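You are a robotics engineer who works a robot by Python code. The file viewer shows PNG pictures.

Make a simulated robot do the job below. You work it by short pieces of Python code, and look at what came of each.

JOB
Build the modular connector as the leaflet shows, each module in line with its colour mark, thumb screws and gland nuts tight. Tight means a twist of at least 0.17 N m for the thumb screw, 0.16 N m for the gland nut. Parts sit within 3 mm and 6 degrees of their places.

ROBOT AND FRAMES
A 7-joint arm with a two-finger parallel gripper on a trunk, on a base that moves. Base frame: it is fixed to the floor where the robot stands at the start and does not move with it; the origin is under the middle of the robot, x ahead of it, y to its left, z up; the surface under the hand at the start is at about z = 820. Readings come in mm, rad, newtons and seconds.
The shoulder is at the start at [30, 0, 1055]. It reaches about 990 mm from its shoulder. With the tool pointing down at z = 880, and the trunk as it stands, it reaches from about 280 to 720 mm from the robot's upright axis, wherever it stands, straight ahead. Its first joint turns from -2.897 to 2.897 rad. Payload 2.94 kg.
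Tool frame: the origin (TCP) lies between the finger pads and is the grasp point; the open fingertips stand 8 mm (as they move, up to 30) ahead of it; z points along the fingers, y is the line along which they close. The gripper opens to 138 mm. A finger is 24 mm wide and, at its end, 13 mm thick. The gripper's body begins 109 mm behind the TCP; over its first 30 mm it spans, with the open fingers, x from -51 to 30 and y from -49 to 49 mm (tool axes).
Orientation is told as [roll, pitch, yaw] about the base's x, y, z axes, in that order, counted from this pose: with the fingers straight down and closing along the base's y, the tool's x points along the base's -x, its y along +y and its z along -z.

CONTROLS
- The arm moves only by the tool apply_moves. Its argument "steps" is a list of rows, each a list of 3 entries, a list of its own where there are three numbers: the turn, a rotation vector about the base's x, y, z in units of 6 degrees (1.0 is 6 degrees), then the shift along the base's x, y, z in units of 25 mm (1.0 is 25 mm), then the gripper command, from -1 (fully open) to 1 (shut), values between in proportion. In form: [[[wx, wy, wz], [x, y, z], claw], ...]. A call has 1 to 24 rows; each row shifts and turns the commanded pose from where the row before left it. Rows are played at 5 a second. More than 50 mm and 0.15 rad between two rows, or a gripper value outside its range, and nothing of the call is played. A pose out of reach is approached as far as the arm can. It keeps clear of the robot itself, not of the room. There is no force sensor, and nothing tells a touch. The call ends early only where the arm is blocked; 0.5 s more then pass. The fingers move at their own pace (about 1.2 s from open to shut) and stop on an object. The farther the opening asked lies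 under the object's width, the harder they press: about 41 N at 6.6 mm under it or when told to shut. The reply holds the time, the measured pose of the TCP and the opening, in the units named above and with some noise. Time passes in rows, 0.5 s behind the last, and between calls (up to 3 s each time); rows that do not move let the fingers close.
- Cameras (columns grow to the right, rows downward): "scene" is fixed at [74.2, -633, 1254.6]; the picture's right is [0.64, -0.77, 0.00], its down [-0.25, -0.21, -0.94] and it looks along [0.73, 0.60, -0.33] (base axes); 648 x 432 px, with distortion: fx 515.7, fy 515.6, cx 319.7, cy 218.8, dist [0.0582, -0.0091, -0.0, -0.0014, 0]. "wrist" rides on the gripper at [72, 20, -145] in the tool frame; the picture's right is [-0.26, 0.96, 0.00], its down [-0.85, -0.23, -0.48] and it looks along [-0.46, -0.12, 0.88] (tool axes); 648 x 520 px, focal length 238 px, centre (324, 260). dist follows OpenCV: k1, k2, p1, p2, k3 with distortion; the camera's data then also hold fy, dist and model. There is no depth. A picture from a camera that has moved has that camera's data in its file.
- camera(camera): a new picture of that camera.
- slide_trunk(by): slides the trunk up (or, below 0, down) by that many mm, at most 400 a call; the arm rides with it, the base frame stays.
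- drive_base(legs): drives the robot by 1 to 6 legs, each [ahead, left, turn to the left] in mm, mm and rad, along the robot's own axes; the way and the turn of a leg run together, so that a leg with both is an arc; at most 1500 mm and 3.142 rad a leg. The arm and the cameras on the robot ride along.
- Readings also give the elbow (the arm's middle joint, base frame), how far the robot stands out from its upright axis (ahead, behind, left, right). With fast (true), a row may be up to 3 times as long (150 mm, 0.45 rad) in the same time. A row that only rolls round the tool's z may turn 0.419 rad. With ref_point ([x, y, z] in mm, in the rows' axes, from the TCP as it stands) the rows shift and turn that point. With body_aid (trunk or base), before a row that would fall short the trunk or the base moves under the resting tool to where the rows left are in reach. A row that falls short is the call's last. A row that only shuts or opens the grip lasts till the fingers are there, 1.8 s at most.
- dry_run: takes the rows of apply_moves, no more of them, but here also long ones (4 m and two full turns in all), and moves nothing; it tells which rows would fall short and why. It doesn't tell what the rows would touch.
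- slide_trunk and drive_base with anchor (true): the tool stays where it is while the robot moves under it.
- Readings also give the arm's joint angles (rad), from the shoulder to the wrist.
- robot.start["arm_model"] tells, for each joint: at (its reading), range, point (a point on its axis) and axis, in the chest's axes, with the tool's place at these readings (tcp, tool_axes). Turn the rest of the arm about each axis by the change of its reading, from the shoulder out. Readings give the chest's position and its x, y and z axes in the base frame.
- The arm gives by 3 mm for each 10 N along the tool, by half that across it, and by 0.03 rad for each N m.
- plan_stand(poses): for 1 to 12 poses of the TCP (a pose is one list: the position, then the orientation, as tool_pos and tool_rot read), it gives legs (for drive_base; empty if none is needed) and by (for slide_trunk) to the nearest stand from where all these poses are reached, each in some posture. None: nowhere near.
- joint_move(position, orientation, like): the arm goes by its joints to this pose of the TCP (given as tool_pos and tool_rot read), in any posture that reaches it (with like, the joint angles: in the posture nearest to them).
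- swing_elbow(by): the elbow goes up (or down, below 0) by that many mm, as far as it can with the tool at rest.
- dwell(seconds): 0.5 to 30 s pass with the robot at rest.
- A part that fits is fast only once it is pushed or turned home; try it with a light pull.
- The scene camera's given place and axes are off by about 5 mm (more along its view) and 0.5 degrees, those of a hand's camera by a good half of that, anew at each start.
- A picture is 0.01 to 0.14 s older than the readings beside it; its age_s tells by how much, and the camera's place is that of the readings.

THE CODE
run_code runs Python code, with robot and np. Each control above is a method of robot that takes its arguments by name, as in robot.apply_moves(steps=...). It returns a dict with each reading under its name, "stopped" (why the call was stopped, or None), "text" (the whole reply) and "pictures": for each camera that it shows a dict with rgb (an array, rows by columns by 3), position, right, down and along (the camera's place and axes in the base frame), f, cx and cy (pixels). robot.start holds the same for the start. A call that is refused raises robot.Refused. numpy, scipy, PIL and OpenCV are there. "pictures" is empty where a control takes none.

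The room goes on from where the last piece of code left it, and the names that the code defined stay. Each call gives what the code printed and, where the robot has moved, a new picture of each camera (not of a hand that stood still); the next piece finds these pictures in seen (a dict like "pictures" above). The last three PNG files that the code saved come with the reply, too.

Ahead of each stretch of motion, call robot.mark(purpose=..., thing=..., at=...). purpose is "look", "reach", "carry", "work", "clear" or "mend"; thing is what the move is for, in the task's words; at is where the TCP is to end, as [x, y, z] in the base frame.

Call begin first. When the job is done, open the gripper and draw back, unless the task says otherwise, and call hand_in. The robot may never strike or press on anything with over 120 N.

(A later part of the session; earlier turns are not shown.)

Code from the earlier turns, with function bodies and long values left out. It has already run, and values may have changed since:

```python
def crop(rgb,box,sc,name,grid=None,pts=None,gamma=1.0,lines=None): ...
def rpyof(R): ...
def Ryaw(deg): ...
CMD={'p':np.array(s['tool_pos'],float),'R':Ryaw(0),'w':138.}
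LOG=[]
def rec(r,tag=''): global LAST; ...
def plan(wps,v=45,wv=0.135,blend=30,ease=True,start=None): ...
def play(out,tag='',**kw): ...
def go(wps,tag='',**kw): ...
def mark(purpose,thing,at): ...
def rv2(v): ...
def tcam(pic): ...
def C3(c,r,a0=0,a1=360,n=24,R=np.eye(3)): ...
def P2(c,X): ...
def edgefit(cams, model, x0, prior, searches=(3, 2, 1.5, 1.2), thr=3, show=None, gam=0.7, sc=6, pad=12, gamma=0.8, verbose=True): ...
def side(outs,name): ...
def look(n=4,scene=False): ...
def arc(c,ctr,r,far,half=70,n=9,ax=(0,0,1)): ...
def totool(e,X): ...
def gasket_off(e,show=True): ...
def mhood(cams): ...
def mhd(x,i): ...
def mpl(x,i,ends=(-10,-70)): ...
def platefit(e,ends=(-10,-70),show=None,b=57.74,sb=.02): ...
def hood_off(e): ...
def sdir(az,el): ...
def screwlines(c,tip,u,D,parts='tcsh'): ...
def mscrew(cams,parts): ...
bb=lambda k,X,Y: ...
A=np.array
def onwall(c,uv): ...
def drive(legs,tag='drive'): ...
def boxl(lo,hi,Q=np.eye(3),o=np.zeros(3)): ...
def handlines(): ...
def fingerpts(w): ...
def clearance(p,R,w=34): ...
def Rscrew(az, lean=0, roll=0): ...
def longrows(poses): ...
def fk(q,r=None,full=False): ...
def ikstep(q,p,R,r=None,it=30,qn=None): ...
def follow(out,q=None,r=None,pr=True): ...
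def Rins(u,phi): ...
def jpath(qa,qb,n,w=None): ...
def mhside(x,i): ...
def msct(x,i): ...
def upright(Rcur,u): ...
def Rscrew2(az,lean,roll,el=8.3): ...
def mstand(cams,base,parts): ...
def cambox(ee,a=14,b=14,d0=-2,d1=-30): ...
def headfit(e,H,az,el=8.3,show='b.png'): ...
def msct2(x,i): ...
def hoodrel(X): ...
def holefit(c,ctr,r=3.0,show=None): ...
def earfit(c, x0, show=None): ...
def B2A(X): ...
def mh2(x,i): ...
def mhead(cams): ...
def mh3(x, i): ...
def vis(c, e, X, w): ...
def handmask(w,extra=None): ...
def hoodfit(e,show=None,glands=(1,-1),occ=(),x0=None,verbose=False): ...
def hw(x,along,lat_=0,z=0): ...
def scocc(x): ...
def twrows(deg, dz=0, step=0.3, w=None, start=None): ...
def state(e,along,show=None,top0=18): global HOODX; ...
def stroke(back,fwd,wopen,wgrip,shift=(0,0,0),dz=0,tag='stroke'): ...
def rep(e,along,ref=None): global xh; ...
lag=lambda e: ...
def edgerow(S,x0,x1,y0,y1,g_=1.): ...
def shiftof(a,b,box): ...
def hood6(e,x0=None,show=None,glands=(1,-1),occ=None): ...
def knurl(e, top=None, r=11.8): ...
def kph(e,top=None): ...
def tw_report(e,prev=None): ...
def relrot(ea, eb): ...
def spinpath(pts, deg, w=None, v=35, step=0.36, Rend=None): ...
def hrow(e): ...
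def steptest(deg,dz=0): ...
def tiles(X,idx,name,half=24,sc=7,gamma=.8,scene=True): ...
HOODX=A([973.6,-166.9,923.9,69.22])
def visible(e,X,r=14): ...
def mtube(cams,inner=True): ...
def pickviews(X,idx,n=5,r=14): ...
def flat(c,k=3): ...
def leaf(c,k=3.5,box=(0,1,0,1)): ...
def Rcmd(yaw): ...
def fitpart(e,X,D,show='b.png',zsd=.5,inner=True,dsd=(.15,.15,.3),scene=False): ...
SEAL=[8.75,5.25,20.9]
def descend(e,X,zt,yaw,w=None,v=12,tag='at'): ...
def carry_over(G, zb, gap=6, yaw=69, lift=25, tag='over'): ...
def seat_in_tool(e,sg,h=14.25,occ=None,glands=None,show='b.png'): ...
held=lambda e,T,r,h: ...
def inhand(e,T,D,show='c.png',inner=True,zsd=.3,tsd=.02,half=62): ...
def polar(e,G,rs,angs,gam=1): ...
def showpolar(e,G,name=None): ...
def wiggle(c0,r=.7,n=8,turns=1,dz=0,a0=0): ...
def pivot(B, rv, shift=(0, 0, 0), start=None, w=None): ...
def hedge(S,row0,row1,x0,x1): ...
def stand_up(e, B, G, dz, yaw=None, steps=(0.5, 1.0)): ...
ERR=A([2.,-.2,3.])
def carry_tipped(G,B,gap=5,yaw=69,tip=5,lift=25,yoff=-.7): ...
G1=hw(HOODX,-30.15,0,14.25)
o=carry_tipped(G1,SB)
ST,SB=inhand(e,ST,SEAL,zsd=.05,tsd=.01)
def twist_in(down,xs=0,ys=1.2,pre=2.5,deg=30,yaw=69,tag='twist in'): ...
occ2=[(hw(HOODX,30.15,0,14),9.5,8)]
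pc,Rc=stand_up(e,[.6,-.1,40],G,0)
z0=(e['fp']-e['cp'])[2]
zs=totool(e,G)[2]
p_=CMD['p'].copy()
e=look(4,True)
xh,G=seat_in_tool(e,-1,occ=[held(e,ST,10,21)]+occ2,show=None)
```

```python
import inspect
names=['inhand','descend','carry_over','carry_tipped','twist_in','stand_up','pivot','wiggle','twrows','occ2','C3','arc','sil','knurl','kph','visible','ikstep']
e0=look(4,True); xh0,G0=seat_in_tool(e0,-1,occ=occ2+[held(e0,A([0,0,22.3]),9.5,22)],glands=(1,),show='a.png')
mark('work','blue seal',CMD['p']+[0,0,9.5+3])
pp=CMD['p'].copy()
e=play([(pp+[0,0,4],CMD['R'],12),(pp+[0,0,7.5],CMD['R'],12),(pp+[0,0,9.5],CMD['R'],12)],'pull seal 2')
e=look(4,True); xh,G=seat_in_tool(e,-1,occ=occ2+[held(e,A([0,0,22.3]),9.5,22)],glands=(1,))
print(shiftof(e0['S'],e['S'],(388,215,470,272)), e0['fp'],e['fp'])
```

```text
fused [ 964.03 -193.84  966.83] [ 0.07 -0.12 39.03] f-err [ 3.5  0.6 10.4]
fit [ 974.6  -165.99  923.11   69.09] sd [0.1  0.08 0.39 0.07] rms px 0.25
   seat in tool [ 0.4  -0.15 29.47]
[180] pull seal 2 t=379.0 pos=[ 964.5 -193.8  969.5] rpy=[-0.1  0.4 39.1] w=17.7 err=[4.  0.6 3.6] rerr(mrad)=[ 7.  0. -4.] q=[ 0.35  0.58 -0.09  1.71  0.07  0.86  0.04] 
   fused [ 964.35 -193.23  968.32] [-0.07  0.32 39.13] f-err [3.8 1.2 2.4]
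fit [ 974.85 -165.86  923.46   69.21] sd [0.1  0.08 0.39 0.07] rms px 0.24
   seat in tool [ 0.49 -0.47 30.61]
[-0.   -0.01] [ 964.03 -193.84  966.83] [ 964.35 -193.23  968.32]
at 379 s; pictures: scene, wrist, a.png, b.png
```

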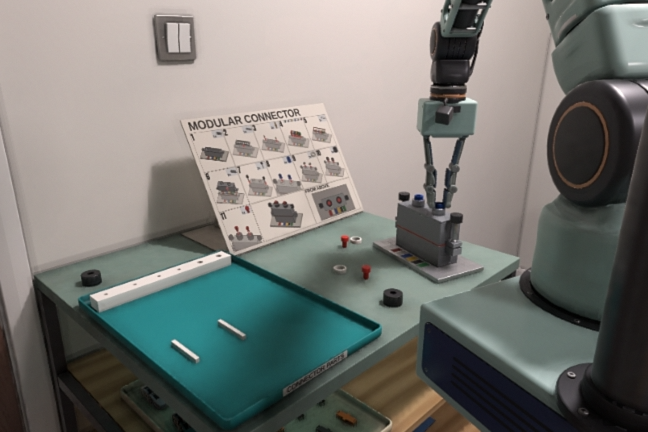

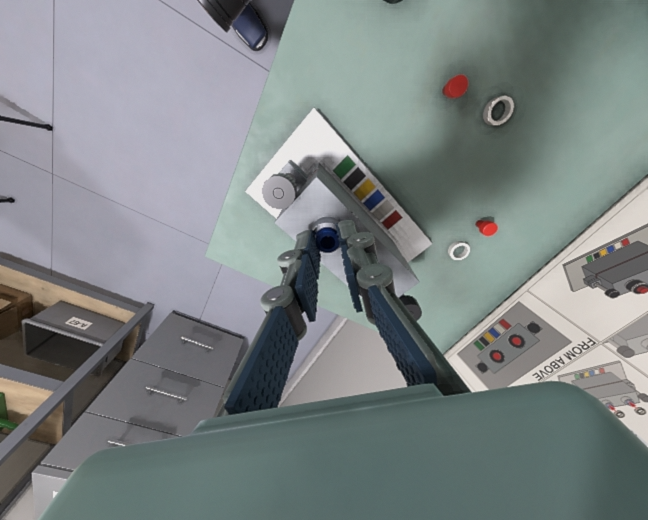

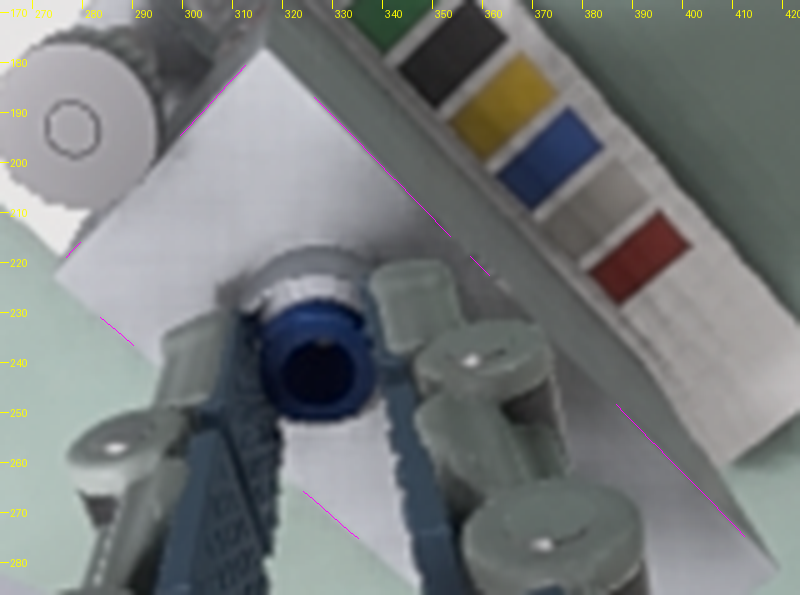

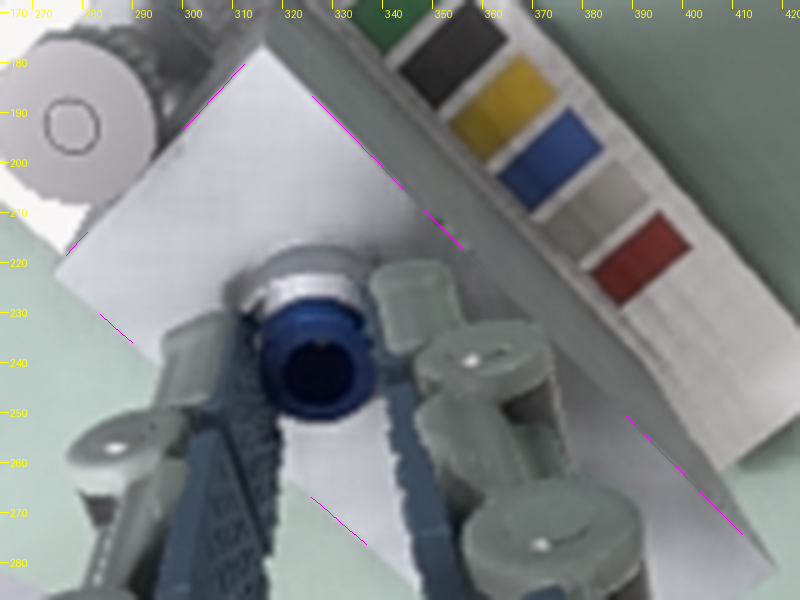

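```python
for k in range(160,len(LOG)):
    e=LOG[k]
    print(k,e.get('tag'),'cp',e['cp'].round(1),'f',e['fp'].round(1) if 'fp' in e else None,'err',(e['fp']-e['cp']).round(1) if 'fp' in e else None,e['w'])
print(LAST.keys())
side([crop(LOG[179]['S'],(400,170,470,235),10,None,10),crop(LOG[180]['S'],(400,170,470,235),10,None,10)],'a.png')
```

```text
160 above blue2 cp [767.9 -50.2 883.1] f [769.3 -50.  885.7] err [1.4 0.2 2.6] 31.5
161 at cp [768.1 -50.4 860.4] f [770.7 -51.1 862.9] err [ 2.6 -0.7  2.5] 27.3
162 grip blue2 cp [768.1 -50.4 860.4] f [770.8 -51.1 863. ] err [ 2.7 -0.8  2.6] 18.0
163 seal over G2 cp [ 982.3 -138.7  983. ] f [ 983.8 -138.4  986.3] err [1.5 0.3 3.4] 18.0
164 seal in cp [ 982.3 -138.7  973. ] f [ 983.6 -137.9  980.8] err [1.3 0.8 7.9] 18.0
165 seal seek cp [ 982.5 -139.4  975. ] f [ 984.2 -139.1  981.4] err [1.7 0.3 6.4] 18.0
166 seal seek2 cp [ 982.4 -139.7  975. ] f [ 984.5 -139.2  981.4] err [2.1 0.4 6.4] 18.0
167 seal tip cp [ 977.3 -137.5  975.4] f [ 981.8 -138.5  979.8] err [ 4.5 -1.   4.4] 18.0
168 seal twist cp [ 977.5 -137.6  973.4] f [ 979.8 -138.2  976.5] err [ 2.3 -0.6  3.1] 18.0
169 seal down cp [ 980.9 -138.5  964.1] f [ 982.9 -138.7  967.2] err [ 2.  -0.2  3.1] 18.0
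170 seal press cp [ 980.9 -138.5  956.6] f [ 983.7 -139.5  967.2] err [ 2.8 -1.  10.6] 18.0
171 seal pull cp [ 980.9 -138.5  966.4] f [ 983.6 -138.8  967.1] err [ 2.6 -0.3  0.7] 18.0
172 rel seal cp [ 980.9 -138.5  964.1] f None err None 27.9
173 above blue1 cp [667.4  37.8 885.3] f [669.5  38.4 887.7] err [2.1 0.6 2.4] 27.9
174 at cp [667.7  38.3 864.3] f [669.1  39.8 866.3] err [1.4 1.6 2.1] 24.9
175 grip blue1 cp [667.7  38.3 864.3] f [669.4  39.3 867. ] err [1.7 1.1 2.8] 17.7
176 seal over G1 cp [ 958.3 -193.3  983.3] f [ 960.5 -191.5  986.4] err [2.1 1.8 3.1] 17.7
177 twist in cp [ 957.  -193.4  974.9] f [ 959.2 -193.7  978.6] err [ 2.2 -0.3  3.7] 17.7
178 seal down cp [ 960.5 -194.4  965. ] f [ 963.2 -194.1  968.3] err [2.7 0.4 3.2] 17.7
179 seal press cp [ 960.5 -194.4  956.4] f [ 964.  -193.8  966.8] err [ 3.5  0.6 10.4] 17.7
180 pull seal 2 cp [ 960.5 -194.4  965.9] f [ 964.3 -193.2  968.3] err [3.8 1.2 2.4] 17.7
dict_keys(['tag', 'r', 'p', 'R', 'w', 'cp', 'cR', 'cw', 'pics', 'W', 'fp', 'fR', 'c', 'S'])
at 379 s; pictures: a.png
```

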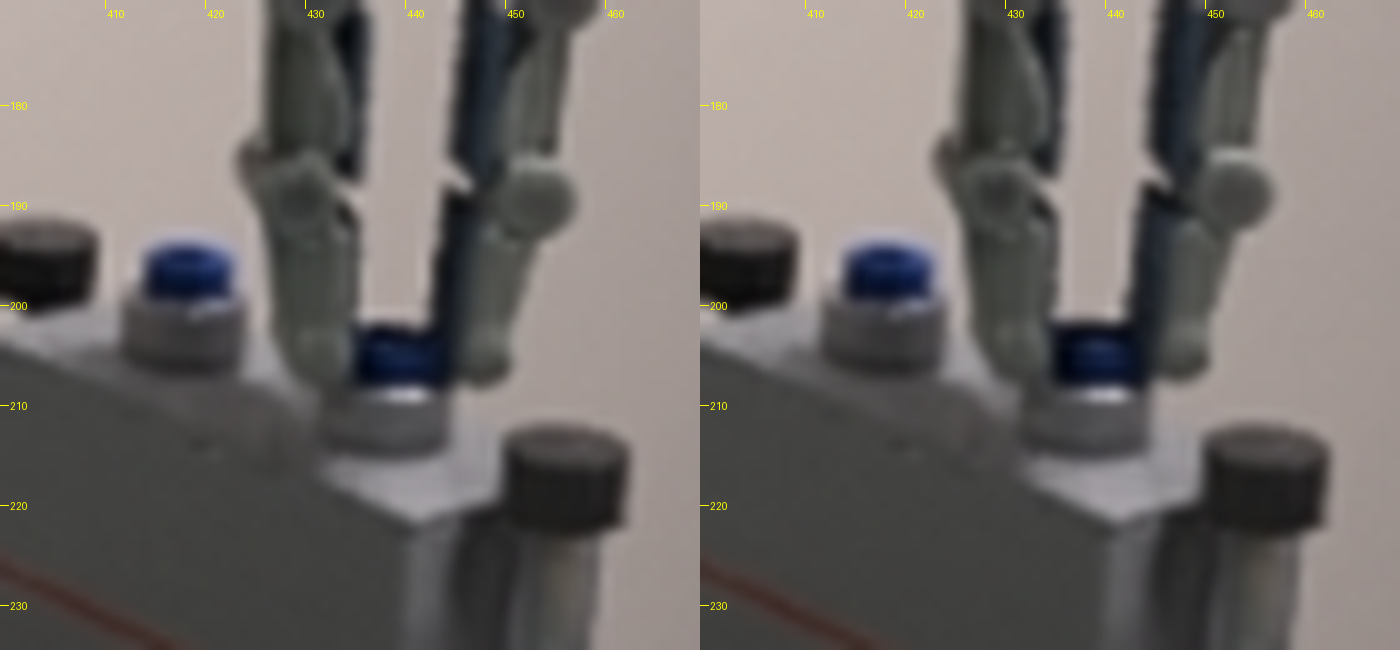

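```python
print('near: fingers',shiftof(LOG[179]['S'],LOG[180]['S'],(422,175,460,200)),'seal',shiftof(LOG[179]['S'],LOG[180]['S'],(436,199,442,206)),'gland',shiftof(LOG[179]['S'],LOG[180]['S'],(432,209,446,219)))
for a,b in((169,170),(170,171)):
    if 'S' in LOG[a] and 'S' in LOG[b]: print('far',a,b,'fingers',shiftof(LOG[a]['S'],LOG[b]['S'],(400,160,440,190)))
if 'S' in LOG[178]: print('near 178-179',shiftof(LOG[178]['S'],LOG[179]['S'],(422,175,460,200)))
for a,b in((169,170),(170,171),(178,179),(179,180)):
    print(a,b,'wrist marks',shiftof(LOG[a]['W'],LOG[b]['W'],(335,160,400,215)),'seal',shiftof(LOG[a]['W'],LOG[b]['W'],(317,232,336,254)))
side([crop(LOG[k]['W'],(300,205,360,265),7,None,10,gamma=.7) for k in(170,171,179,180)],'a.png')
```

```text
near: fingers [-0.27 -0.57] seal [-0.06 -0.36] gland [-0.02 -0.01]
far 169 170 fingers [0.17 0.22]
far 170 171 fingers [-0.21 -0.09]
near 178-179 [0.02 0.82]
169 170 wrist marks [ 0.11 -0.43] seal [-0.02 -0.  ]
170 171 wrist marks [0.15 0.23] seal [-0.02  0.02]
178 179 wrist marks [ 0.06 -0.04] seal [0.1  0.27]
179 180 wrist marks [0.08 0.25] seal [-0.15 -0.24]
at 379 s; pictures: a.png
```

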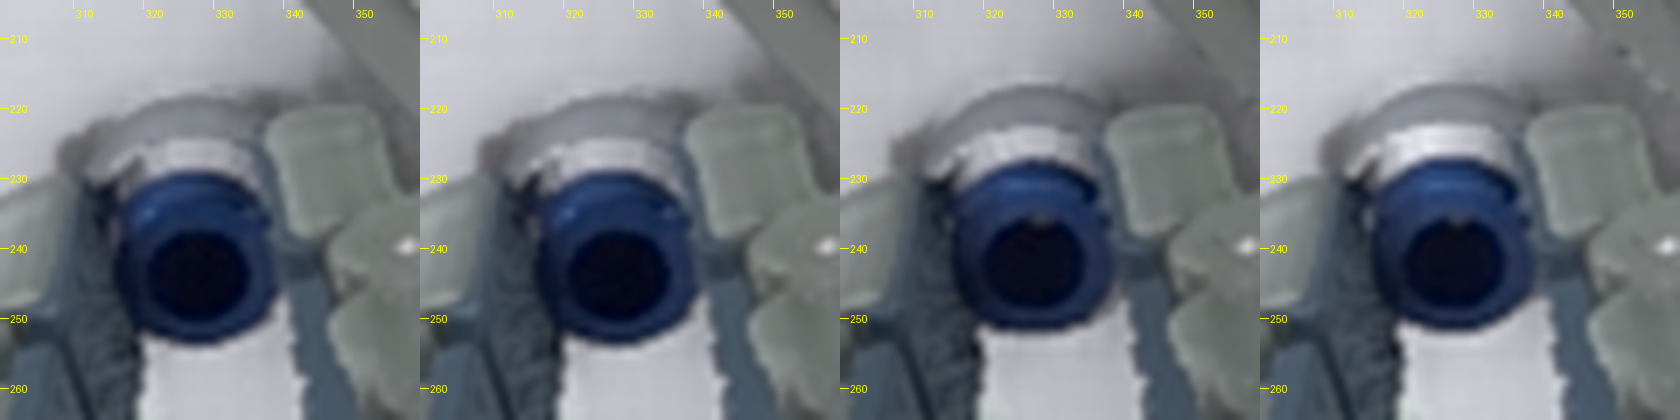

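```python
pp=CMD['p'].copy(); mark('work','blue seal',pp+[2,0,2+3])
e=play([(pp+[0,0,2.0],CMD['R'],12)],'pull seal 2b')
e=look(4,True); xh,G=seat_in_tool(e,-1,occ=occ2+[held(e,A([0,0,22.3]),9.5,22)],glands=(1,))
a,b=LOG[179]['S'],e['S']
print('near: fingers',shiftof(a,b,(422,175,460,200)),'seal',shiftof(a,b,(436,199,442,206)),'gland',shiftof(a,b,(432,209,446,219)),'base',shiftof(a,b,(388,215,470,272)))
side([crop(a,(400,170,470,235),10,None,10),crop(b,(400,170,470,235),10,None,10)],'a.png')
```

```text
[181] pull seal 2b t=379.5 pos=[ 964.2 -192.4  970.4] rpy=[-0.4  0.2 39.1] w=17.7 err=[3.7 2.  2.5] rerr(mrad)=[ 4. -6. -5.] q=[ 0.34  0.58 -0.1   1.71  0.06  0.86  0.04] 
   fused [ 963.82 -192.89  970.07] [-0.32  0.25 39.11] f-err [3.3 1.6 2.1]
fit [ 974.35 -165.71  923.37   69.15] sd [0.1  0.07 0.39 0.07] rms px 0.24
   seat in tool [ 0.64 -0.47 32.46]
near: fingers [-0.27 -1.68] seal [-0.07 -1.64] gland [-0.02 -0.02] base [-0.   -0.01]
at 380 s; pictures: scene, wrist, b.png, a.png
```

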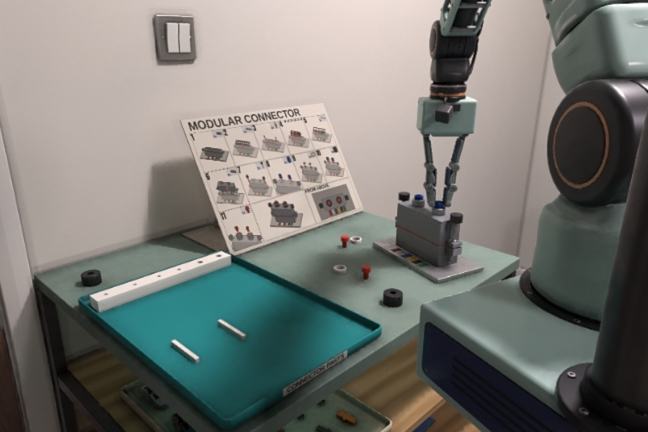

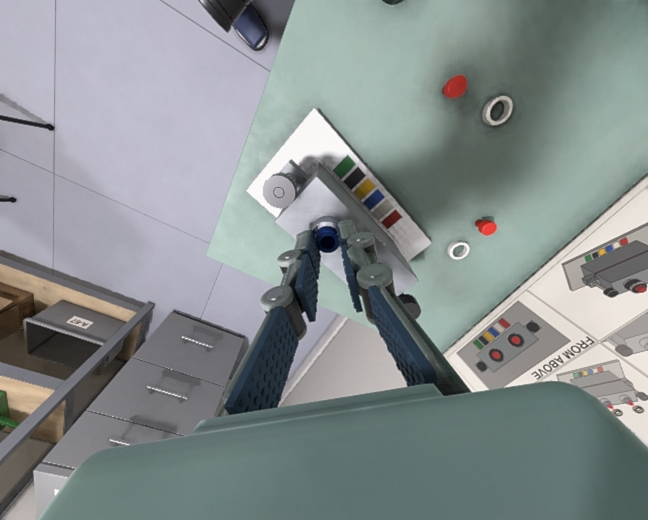

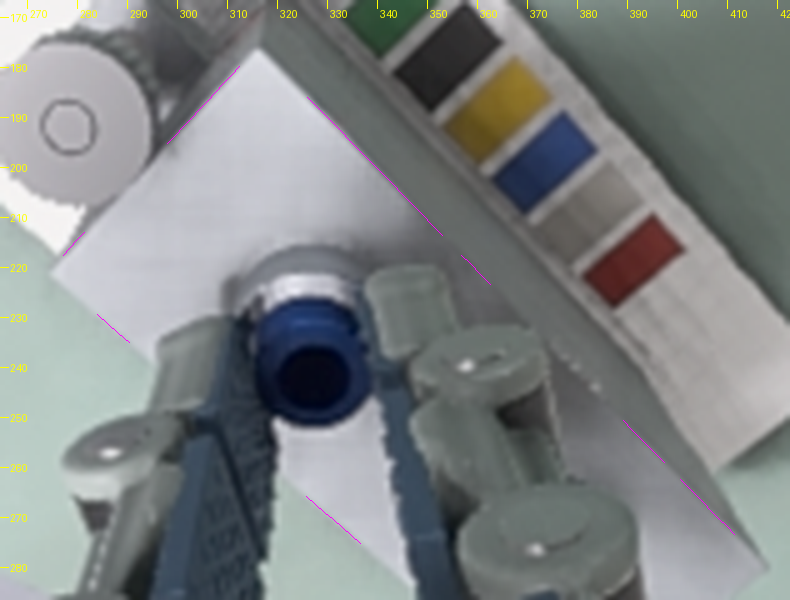

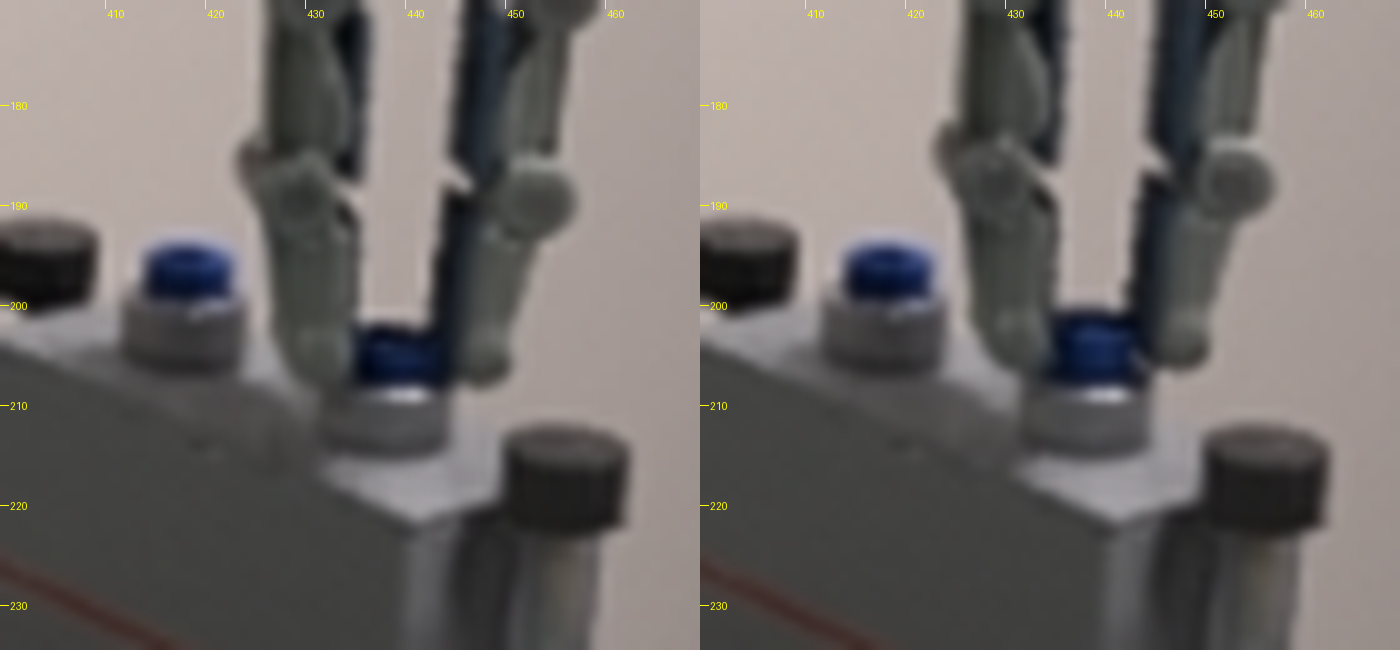

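```python
def sealgeo(e,show=None,z0=22.3):
    ct=tcam(e['W'])
    def m(x,i):
        t=A([x[0],x[1],z0]); g=A([x[0],x[1],z0+x[2]])
        return [C3(t,5.25,n=20),arc(ct,t,8.75,True,45,9),arc(ct,g,12.8,False,35,11),arc(ct,g+[0,0,14.25],12.8,False,35,11)]
    return edgefit([ct],m,[0,0,7],[2,1,2],show=show,sc=8,searches=(2.5,1.5,1.2),pad=8)
for k in (169,170,171,178,179,180,181):
    print(k,end=' '); x=sealgeo(LOG[k],'a.png' if k==170 else 'b.png' if k==179 else None)
side([crop(LOG[170]['S'],(400,175,440,212),16,None,10,gamma=.7),crop(LOG[179]['S'],(420,183,460,220),16,None,10,gamma=.7)],'c.png')
```

```text
169 fit [-1.33 -0.12  7.17] sd [0.08 0.09 0.32] rms px 0.31
170 fit [-1.33 -0.12  7.48] sd [0.08 0.09 0.3 ] rms px 0.27
171 fit [-1.34 -0.1   7.89] sd [0.08 0.08 0.31] rms px 0.35
178 fit [ 0.3  -0.03  8.04] sd [0.08 0.08 0.31] rms px 0.31
179 fit [ 0.05 -0.19  7.7 ] sd [0.09 0.09 0.32] rms px 0.31
180 fit [ 0.25 -0.14  8.06] sd [0.08 0.08 0.32] rms px 0.33
181 fit [ 0.32 -0.1  10.15] sd [0.08 0.08 0.33] rms px 0.29
at 380 s; pictures: a.png, b.png, c.png
```

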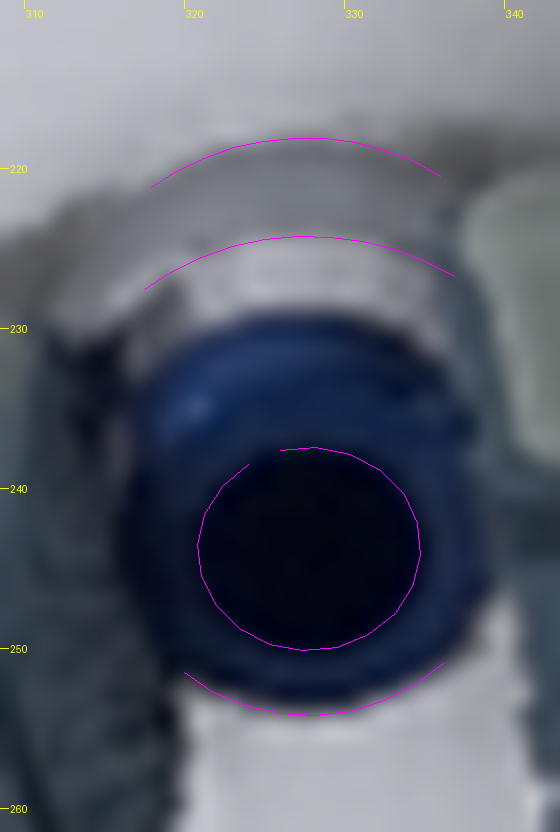

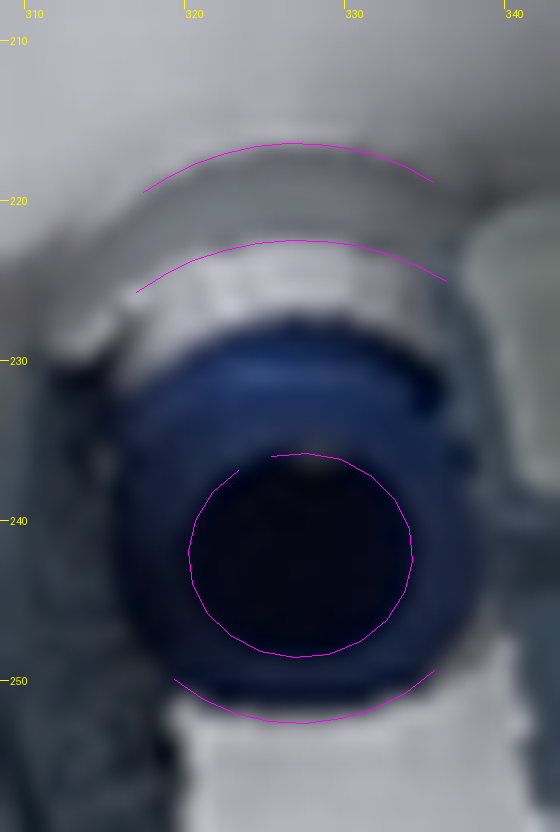

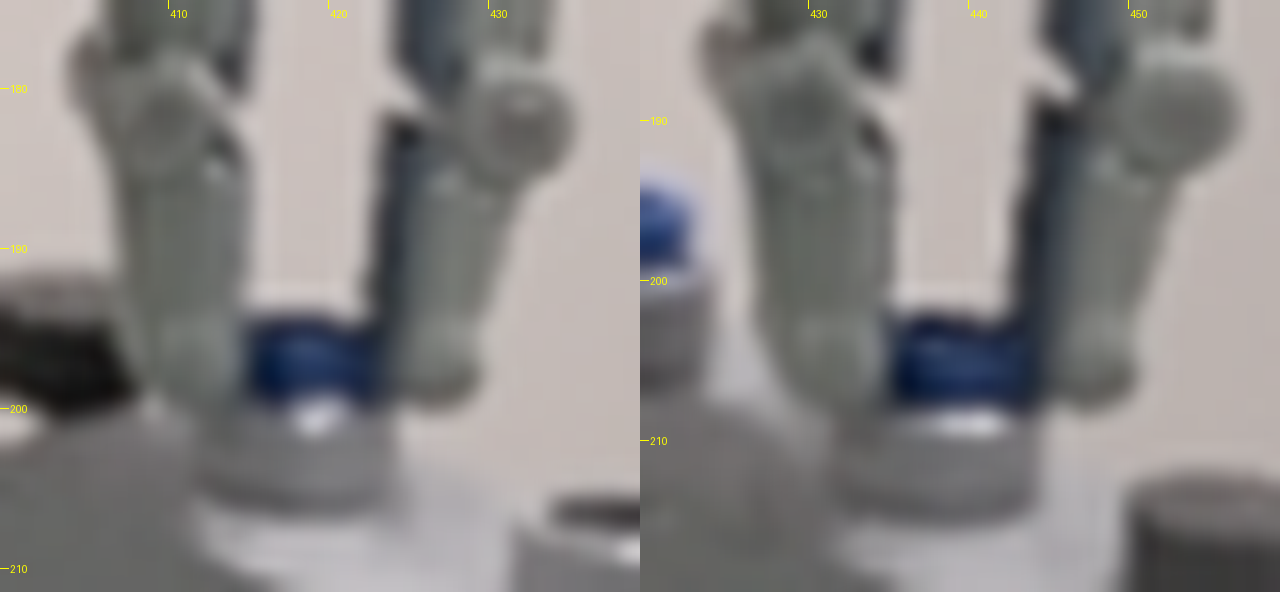

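```python
pp=CMD['p'].copy(); R_=CMD['R'].copy(); s=A([1.0,.8,0])
top=pp+s+[0,0,8.5]
mark('work','blue seal',top+ERR)
e=play([(pp+s*.5+[0,0,3],R_,8),(pp+s+[0,0,7],R_,8),(top,R_,8)],'seal lift')
e=look(4,True); sealgeo(e)
```

```text
[182] seal lift t=380.5 pos=[ 964.4 -194.   981. ] rpy=[ 0.1  0.3 39.1] w=17.7 err=[ 2.9 -0.4  4.6] rerr(mrad)=[ 9.  0. -4.] q=[ 0.35  0.56 -0.1   1.7   0.07  0.88  0.04] 
   fused [ 963.88 -194.17  980.7 ] [-0.    0.27 39.09] f-err [ 2.4 -0.5  4.3]
fit [ 0.34 -0.04  7.26] sd [0.08 0.08 0.39] rms px 0.46
at 380 s; pictures: scene, wrist
```

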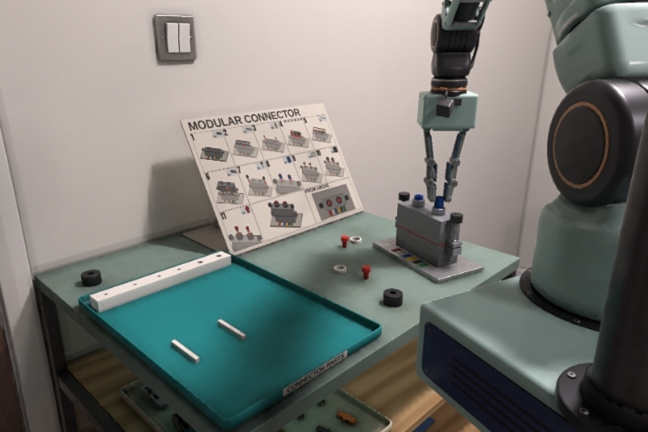

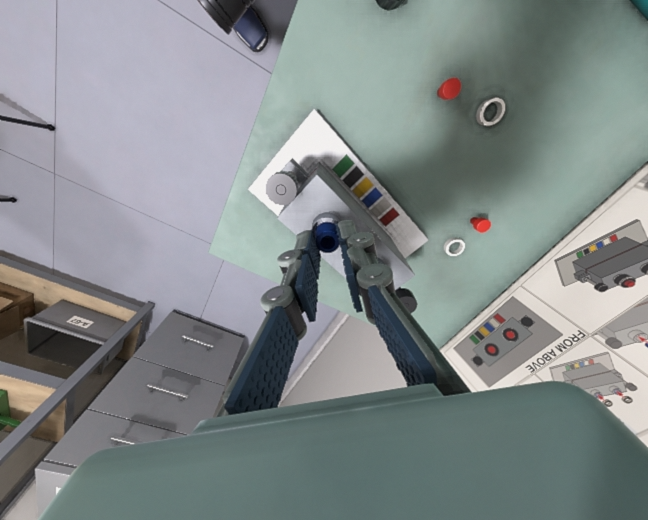

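```python
xh,G=seat_in_tool(LAST,-1,occ=occ2+[held(LAST,A([0,0,22.3]),9.5,22)],glands=(1,))
pp=CMD['p'].copy(); R_=CMD['R'].copy()
mark('work','blue seal',[964,-194,967])
e=play([(pp+[0,0,-2],R_,8),(pp+[0,0,-6],R_,8)],'seal re-enter')
e=look(4,True)
```

```text
fit [ 974.43 -166.74  924.24   69.18] sd [0.1  0.08 0.4  0.07] rms px 0.17
   seat in tool [ 0.41 -0.48 42.21]
[183] seal re-enter t=381.2 pos=[ 963.6 -193.6  975.4] rpy=[ 0.1  0.3 39.1] w=17.7 err=[2.1 0.  5. ] rerr(mrad)=[ 9.  0. -4.] q=[ 0.35  0.58 -0.09  1.7   0.07  0.87  0.04] 
   fused [ 963.27 -193.71  974.25] [ 0.01  0.31 39.12] f-err [ 1.8 -0.1  3.8]
at 381 s; pictures: scene, wrist, b.png
```

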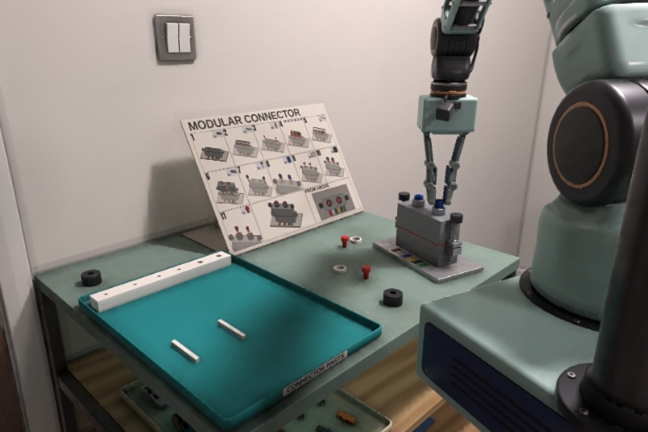

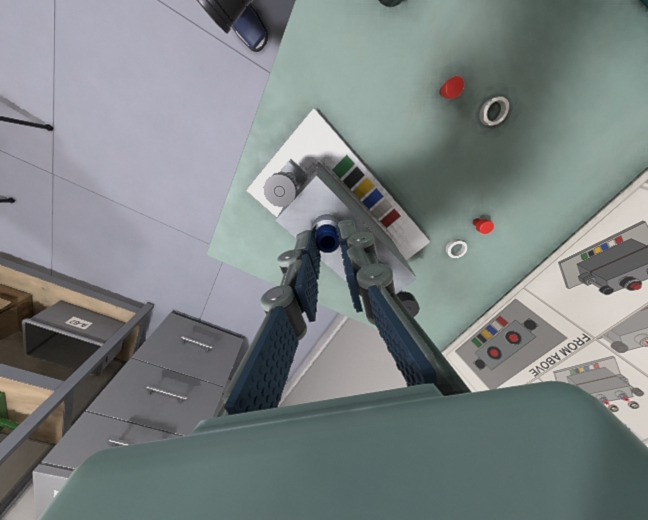

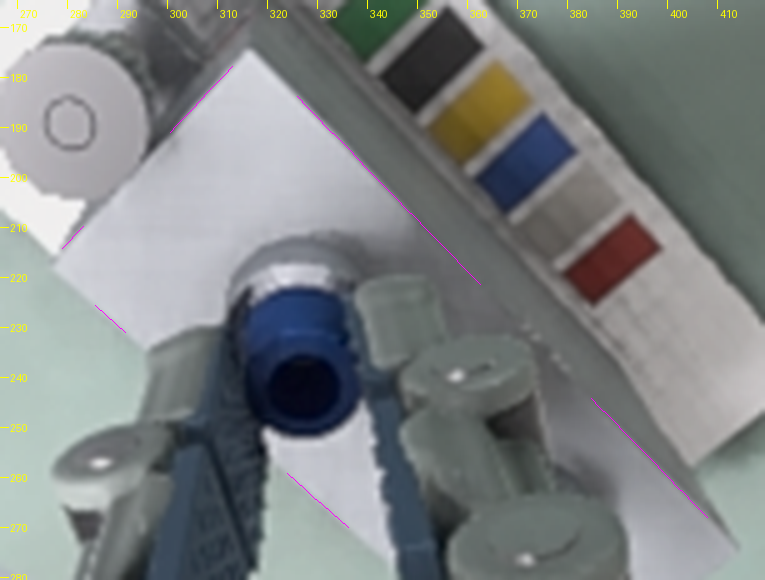

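```python
pp=CMD['p'].copy(); R_=CMD['R'].copy(); print(pp)
e=play([(pp+[0,0,-5],R_,8),(pp+[0,0,-10],R_,8),(pp+[0,0,-14],R_,8),(pp+[0,0,-16.5],R_,8)],'seal press 2')
e=look(4,True); sealgeo(e)
a,b=LOG[179]['S'],e['S']
print('near: fingers',shiftof(a,b,(422,175,460,200)),'seal',shiftof(a,b,(436,199,442,206)),'gland',shiftof(a,b,(432,209,446,219)),'base',shiftof(a,b,(388,215,470,272)))
print('in hand',shiftof(LOG[183]['W'],e['W'],(317,236,336,254)))
side([crop(a,(400,170,470,235),10,None,10),crop(b,(400,170,470,235),10,None,10)],'a.png')
```

```text
[ 961.51 -193.64  970.43]
[184] seal press 2 t=382.2 pos=[ 963.  -194.5  967.3] rpy=[ 0.2  0.2 39.1] w=17.7 err=[ 1.5 -0.9 13.4] rerr(mrad)=[12.  1. -4.] q=[ 0.35  0.59 -0.09  1.7   0.07  0.85  0.03] 
   fused [ 963.56 -194.12  967.19] [ 0.11  0.19 39.14] f-err [ 2.1 -0.5 13.3]
fit [ 0.11 -0.2   7.8 ] sd [0.08 0.09 0.31] rms px 0.33
near: fingers [-0.14 -0.08] seal [-0.06 -0.03] gland [-0.01  0.  ] base [-0. -0.]
in hand [0.14 0.25]
at 382 s; pictures: scene, wrist, a.png
```

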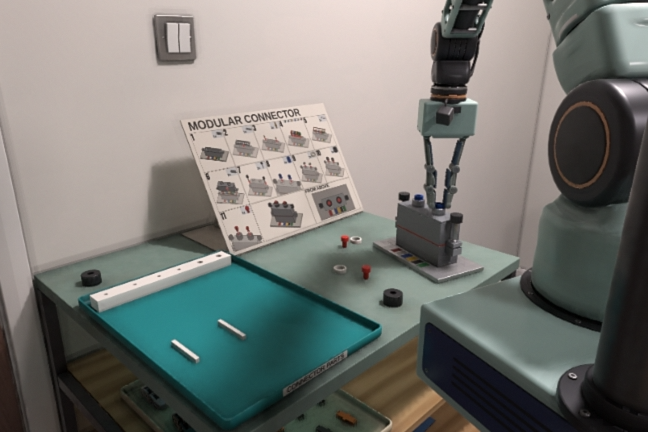

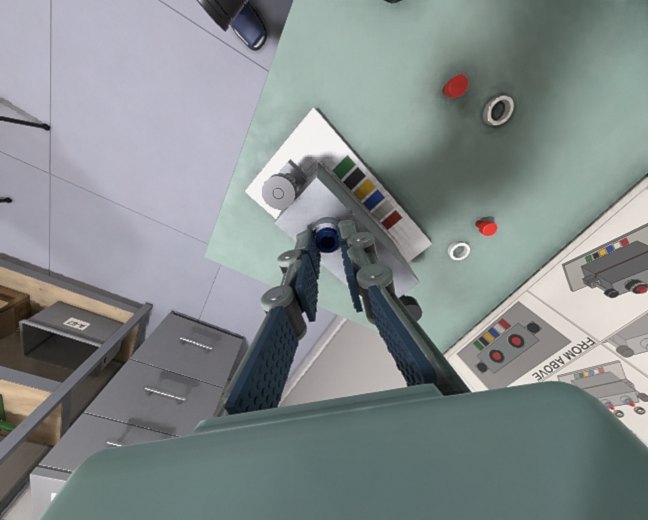

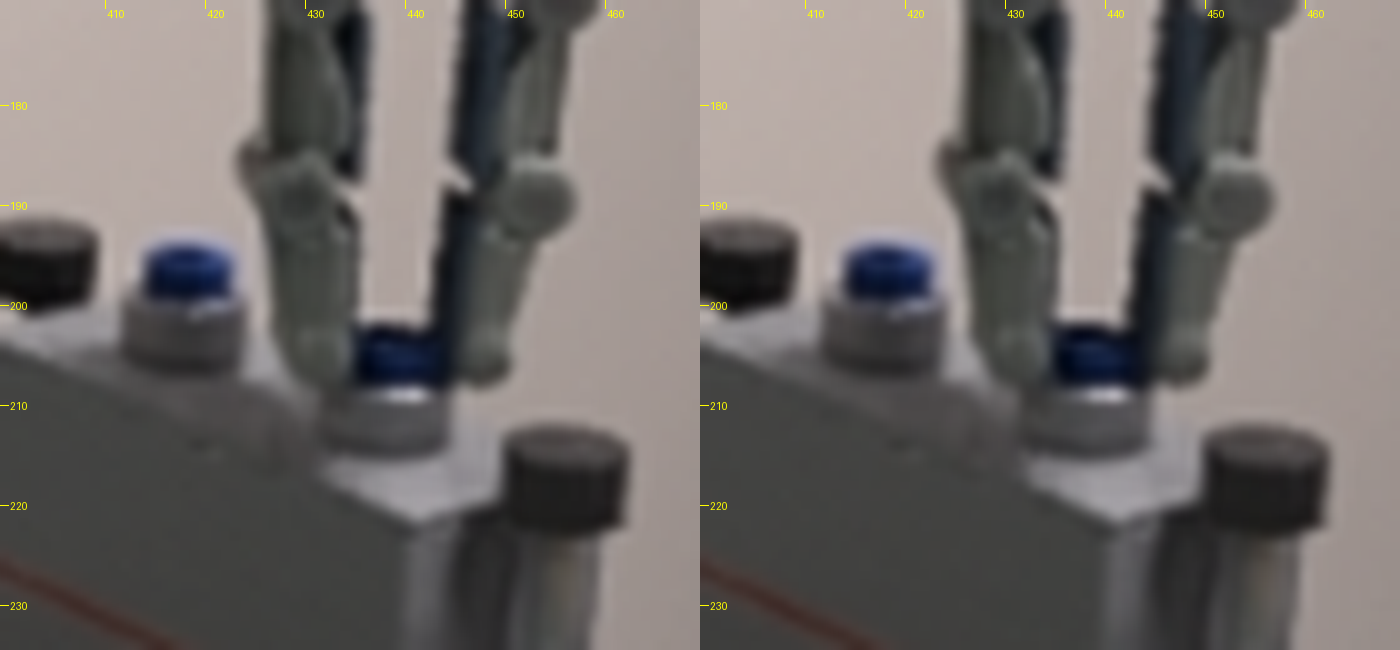

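```python
pp=CMD['p'].copy(); R_=CMD['R'].copy(); print(pp)
mark('work','blue seal',[964,-194,968])
e=play([(pp+[0,0,5],R_,8),(pp+[0,0,9],R_,8),(pp+[0,0,11.7],R_,8)],'seal pull 3')
e=look(4,True); sealgeo(e)
a,b=LOG[184]['S'],e['S']
print('near: fingers',shiftof(a,b,(422,175,460,200)),'seal',shiftof(a,b,(436,199,442,206)),'gland',shiftof(a,b,(432,209,446,219)),'base',shiftof(a,b,(388,215,470,272)))
print('in hand',shiftof(LOG[184]['W'],e['W'],(317,236,336,254)))
```

```text
[ 961.51 -193.64  953.93]
[185] seal pull 3 t=383.2 pos=[ 963.5 -194.   970.2] rpy=[ 0.1  0.3 39.1] w=17.7 err=[ 2.  -0.4  4.6] rerr(mrad)=[ 9.  0. -4.] q=[ 0.35  0.58 -0.09  1.71  0.07  0.86  0.04] 
   fused [ 963.6  -194.04  969.55] [ 0.06  0.34 39.1 ] f-err [ 2.1 -0.4  3.9]
fit [ 0.29 -0.08  9.04] sd [0.08 0.08 0.31] rms px 0.28
near: fingers [ 0.03 -1.  ] seal [-0.01 -1.05] gland [-0.   -0.02] base [-0.   -0.01]
in hand [-0.05 -0.17]
at 383 s; pictures: scene, wrist
```

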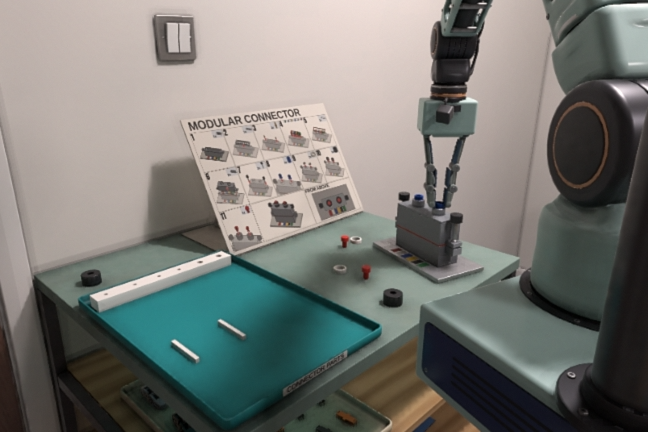

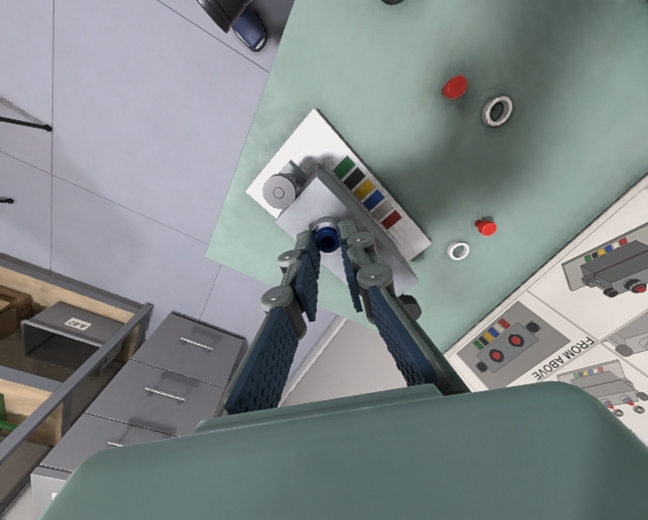

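```python
B={'rtip':(339,217,358,236),'ltip':(293,229,306,250),'bore':(319,234,336,253),'backedge':(320,247,335,257),'gland':(319,214,334,226),'knuckle':(348,230,376,250)}
for a,b in((169,170),(170,171),(178,179),(179,180),(183,184),(184,185)):
    print(a,b,{k:shiftof(LOG[a]['W'],LOG[b]['W'],v).round(2).tolist() for k,v in B.items()})
for k in(168,169,170,171,178,179,184,185): print(k,np.degrees(rpyof(LOG[k]['fR'])).round(2),np.degrees(rpyof(LOG[k]['cR'])).round(2),LOG[k]['w'])
side([crop(LOG[k]['S'],(420,183,460,220),16,None,10,gamma=.6) for k in(184,185)],'a.png')
side([crop(LOG[k]['W'],(290,205,365,265),11,None,10,gamma=.6) for k in(170,184)],'b.png')
```

```text
169 170 {'rtip': [-0.01, -0.04], 'ltip': [0.02, -0.0], 'bore': [-0.12, 0.06], 'backedge': [0.06, -0.0], 'gland': [0.48, -0.08], 'knuckle': [0.02, -0.0]}
170 171 {'rtip': [0.01, 0.05], 'ltip': [0.03, -0.01], 'bore': [-0.01, -0.01], 'backedge': [0.03, 0.01], 'gland': [-0.37, -0.04], 'knuckle': [-0.03, 0.01]}
178 179 {'rtip': [-0.0, -0.01], 'ltip': [0.03, 0.01], 'bore': [0.06, 0.26], 'backedge': [0.07, 0.28], 'gland': [0.57, 0.45], 'knuckle': [-0.0, 0.02]}
179 180 {'rtip': [0.0, 0.01], 'ltip': [-0.04, -0.01], 'bore': [-0.09, -0.25], 'backedge': [-0.09, -0.3], 'gland': [-0.3, -0.49], 'knuckle': [0.01, -0.02]}
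183 184 {'rtip': [-0.08, 0.05], 'ltip': [0.05, -0.07], 'bore': [0.06, 0.27], 'backedge': [0.11, 0.26], 'gland': [0.37, 3.06], 'knuckle': [-0.01, 0.04]}
184 185 {'rtip': [0.02, -0.04], 'ltip': [0.0, 0.01], 'bore': [0.01, -0.2], 'backedge': [-0.08, -0.2], 'gland': [0.21, -0.85], 'knuckle': [-0.01, -0.01]}
168 [-4.1  -2.91 39.  ] [-4.57 -2.52 39.33] 18.0
169 [ 0.06 -0.12 39.05] [-0.46  0.36 39.36] 18.0
170 [ 0.08 -0.24 38.91] [-0.46  0.36 39.36] 18.0
171 [-0.1  -0.09 38.97] [-0.46  0.36 39.36] 18.0
178 [ 0.05  0.11 39.09] [-0.36  0.62 39.38] 17.7
179 [ 0.07 -0.12 39.03] [-0.36  0.62 39.38] 17.7
184 [ 0.11  0.19 39.14] [-0.36  0.62 39.38] 17.7
185 [ 0.06  0.34 39.1 ] [-0.36  0.62 39.38] 17.7
at 383 s; pictures: a.png, b.png
```

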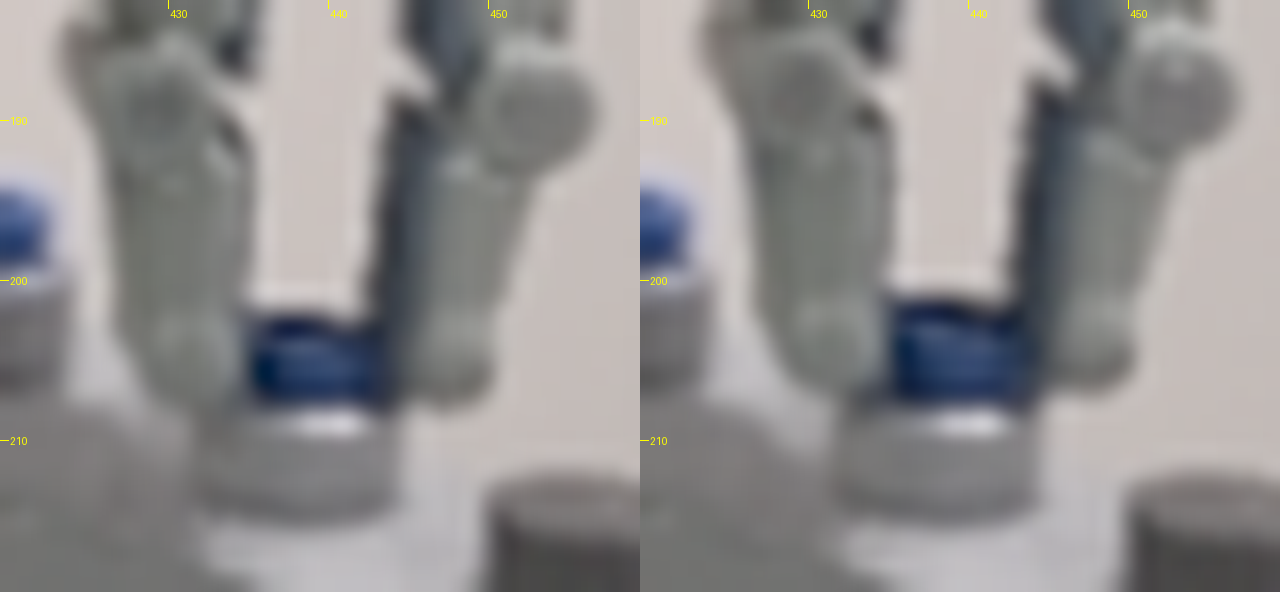

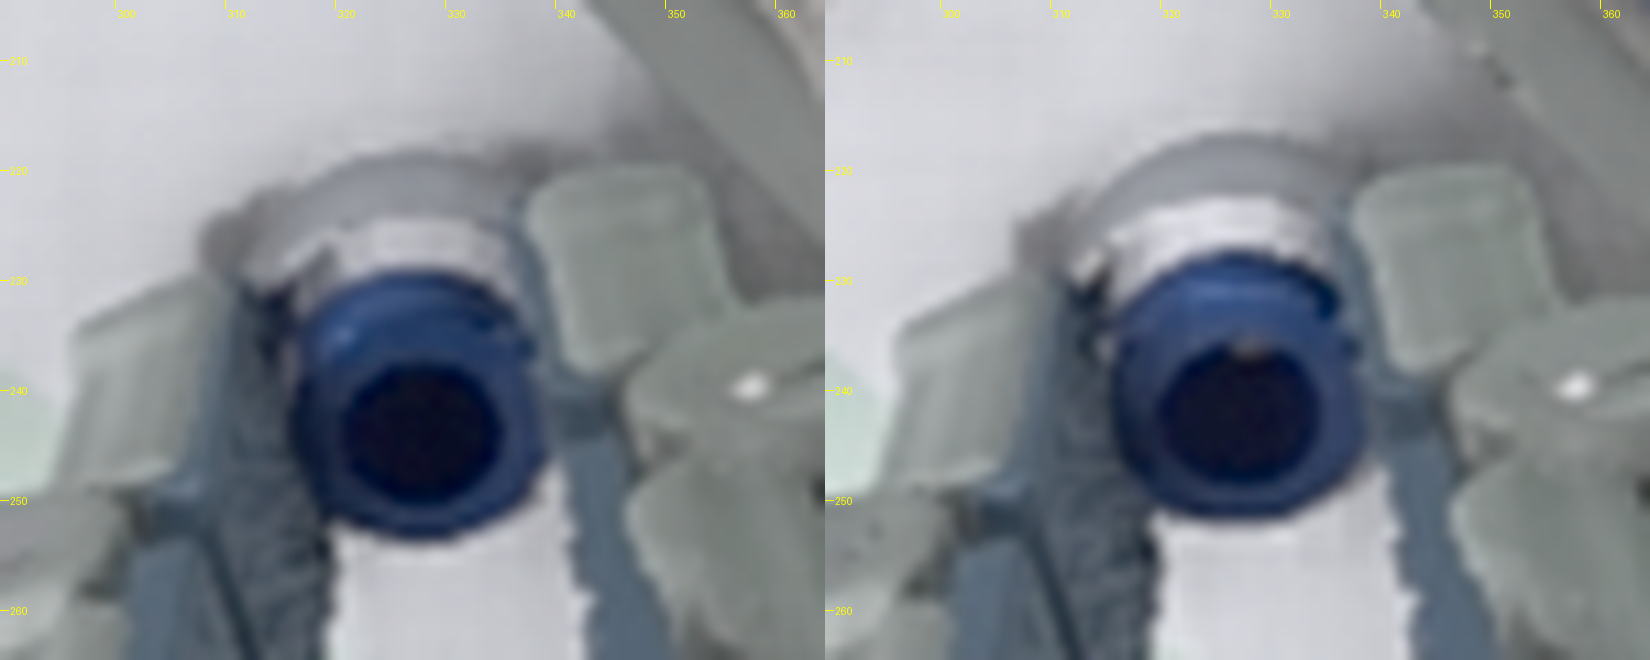

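```python
outs=[]
for k,X in((160,[769.84,-50.02,832]),(161,[769.84,-50.02,832]),(173,[669.6,38,836]),(174,[669.6,38,836])):
    u=P2(LOG[k]['c'],A([X]))[0]; outs.append(crop(LOG[k]['W'],(u[0]-22,u[1]-22,u[0]+22,u[1]+22),10,None,10,gamma=.55))
side(outs,'a.png')
outs=[]
for k in(163,176,182):
    if 'S' in LOG[k]:
        u=P2(LOG[k]['S'],A([LOG[k]['fp']-[0,0,33]]))[0]; outs.append(crop(LOG[k]['S'],(u[0]-18,u[1]-18,u[0]+18,u[1]+18),16,None,10,gamma=.55))
side(outs,'b.png')
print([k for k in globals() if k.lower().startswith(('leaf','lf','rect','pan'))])
```

```text
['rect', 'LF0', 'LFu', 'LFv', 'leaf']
at 383 s; pictures: a.png, b.png
```

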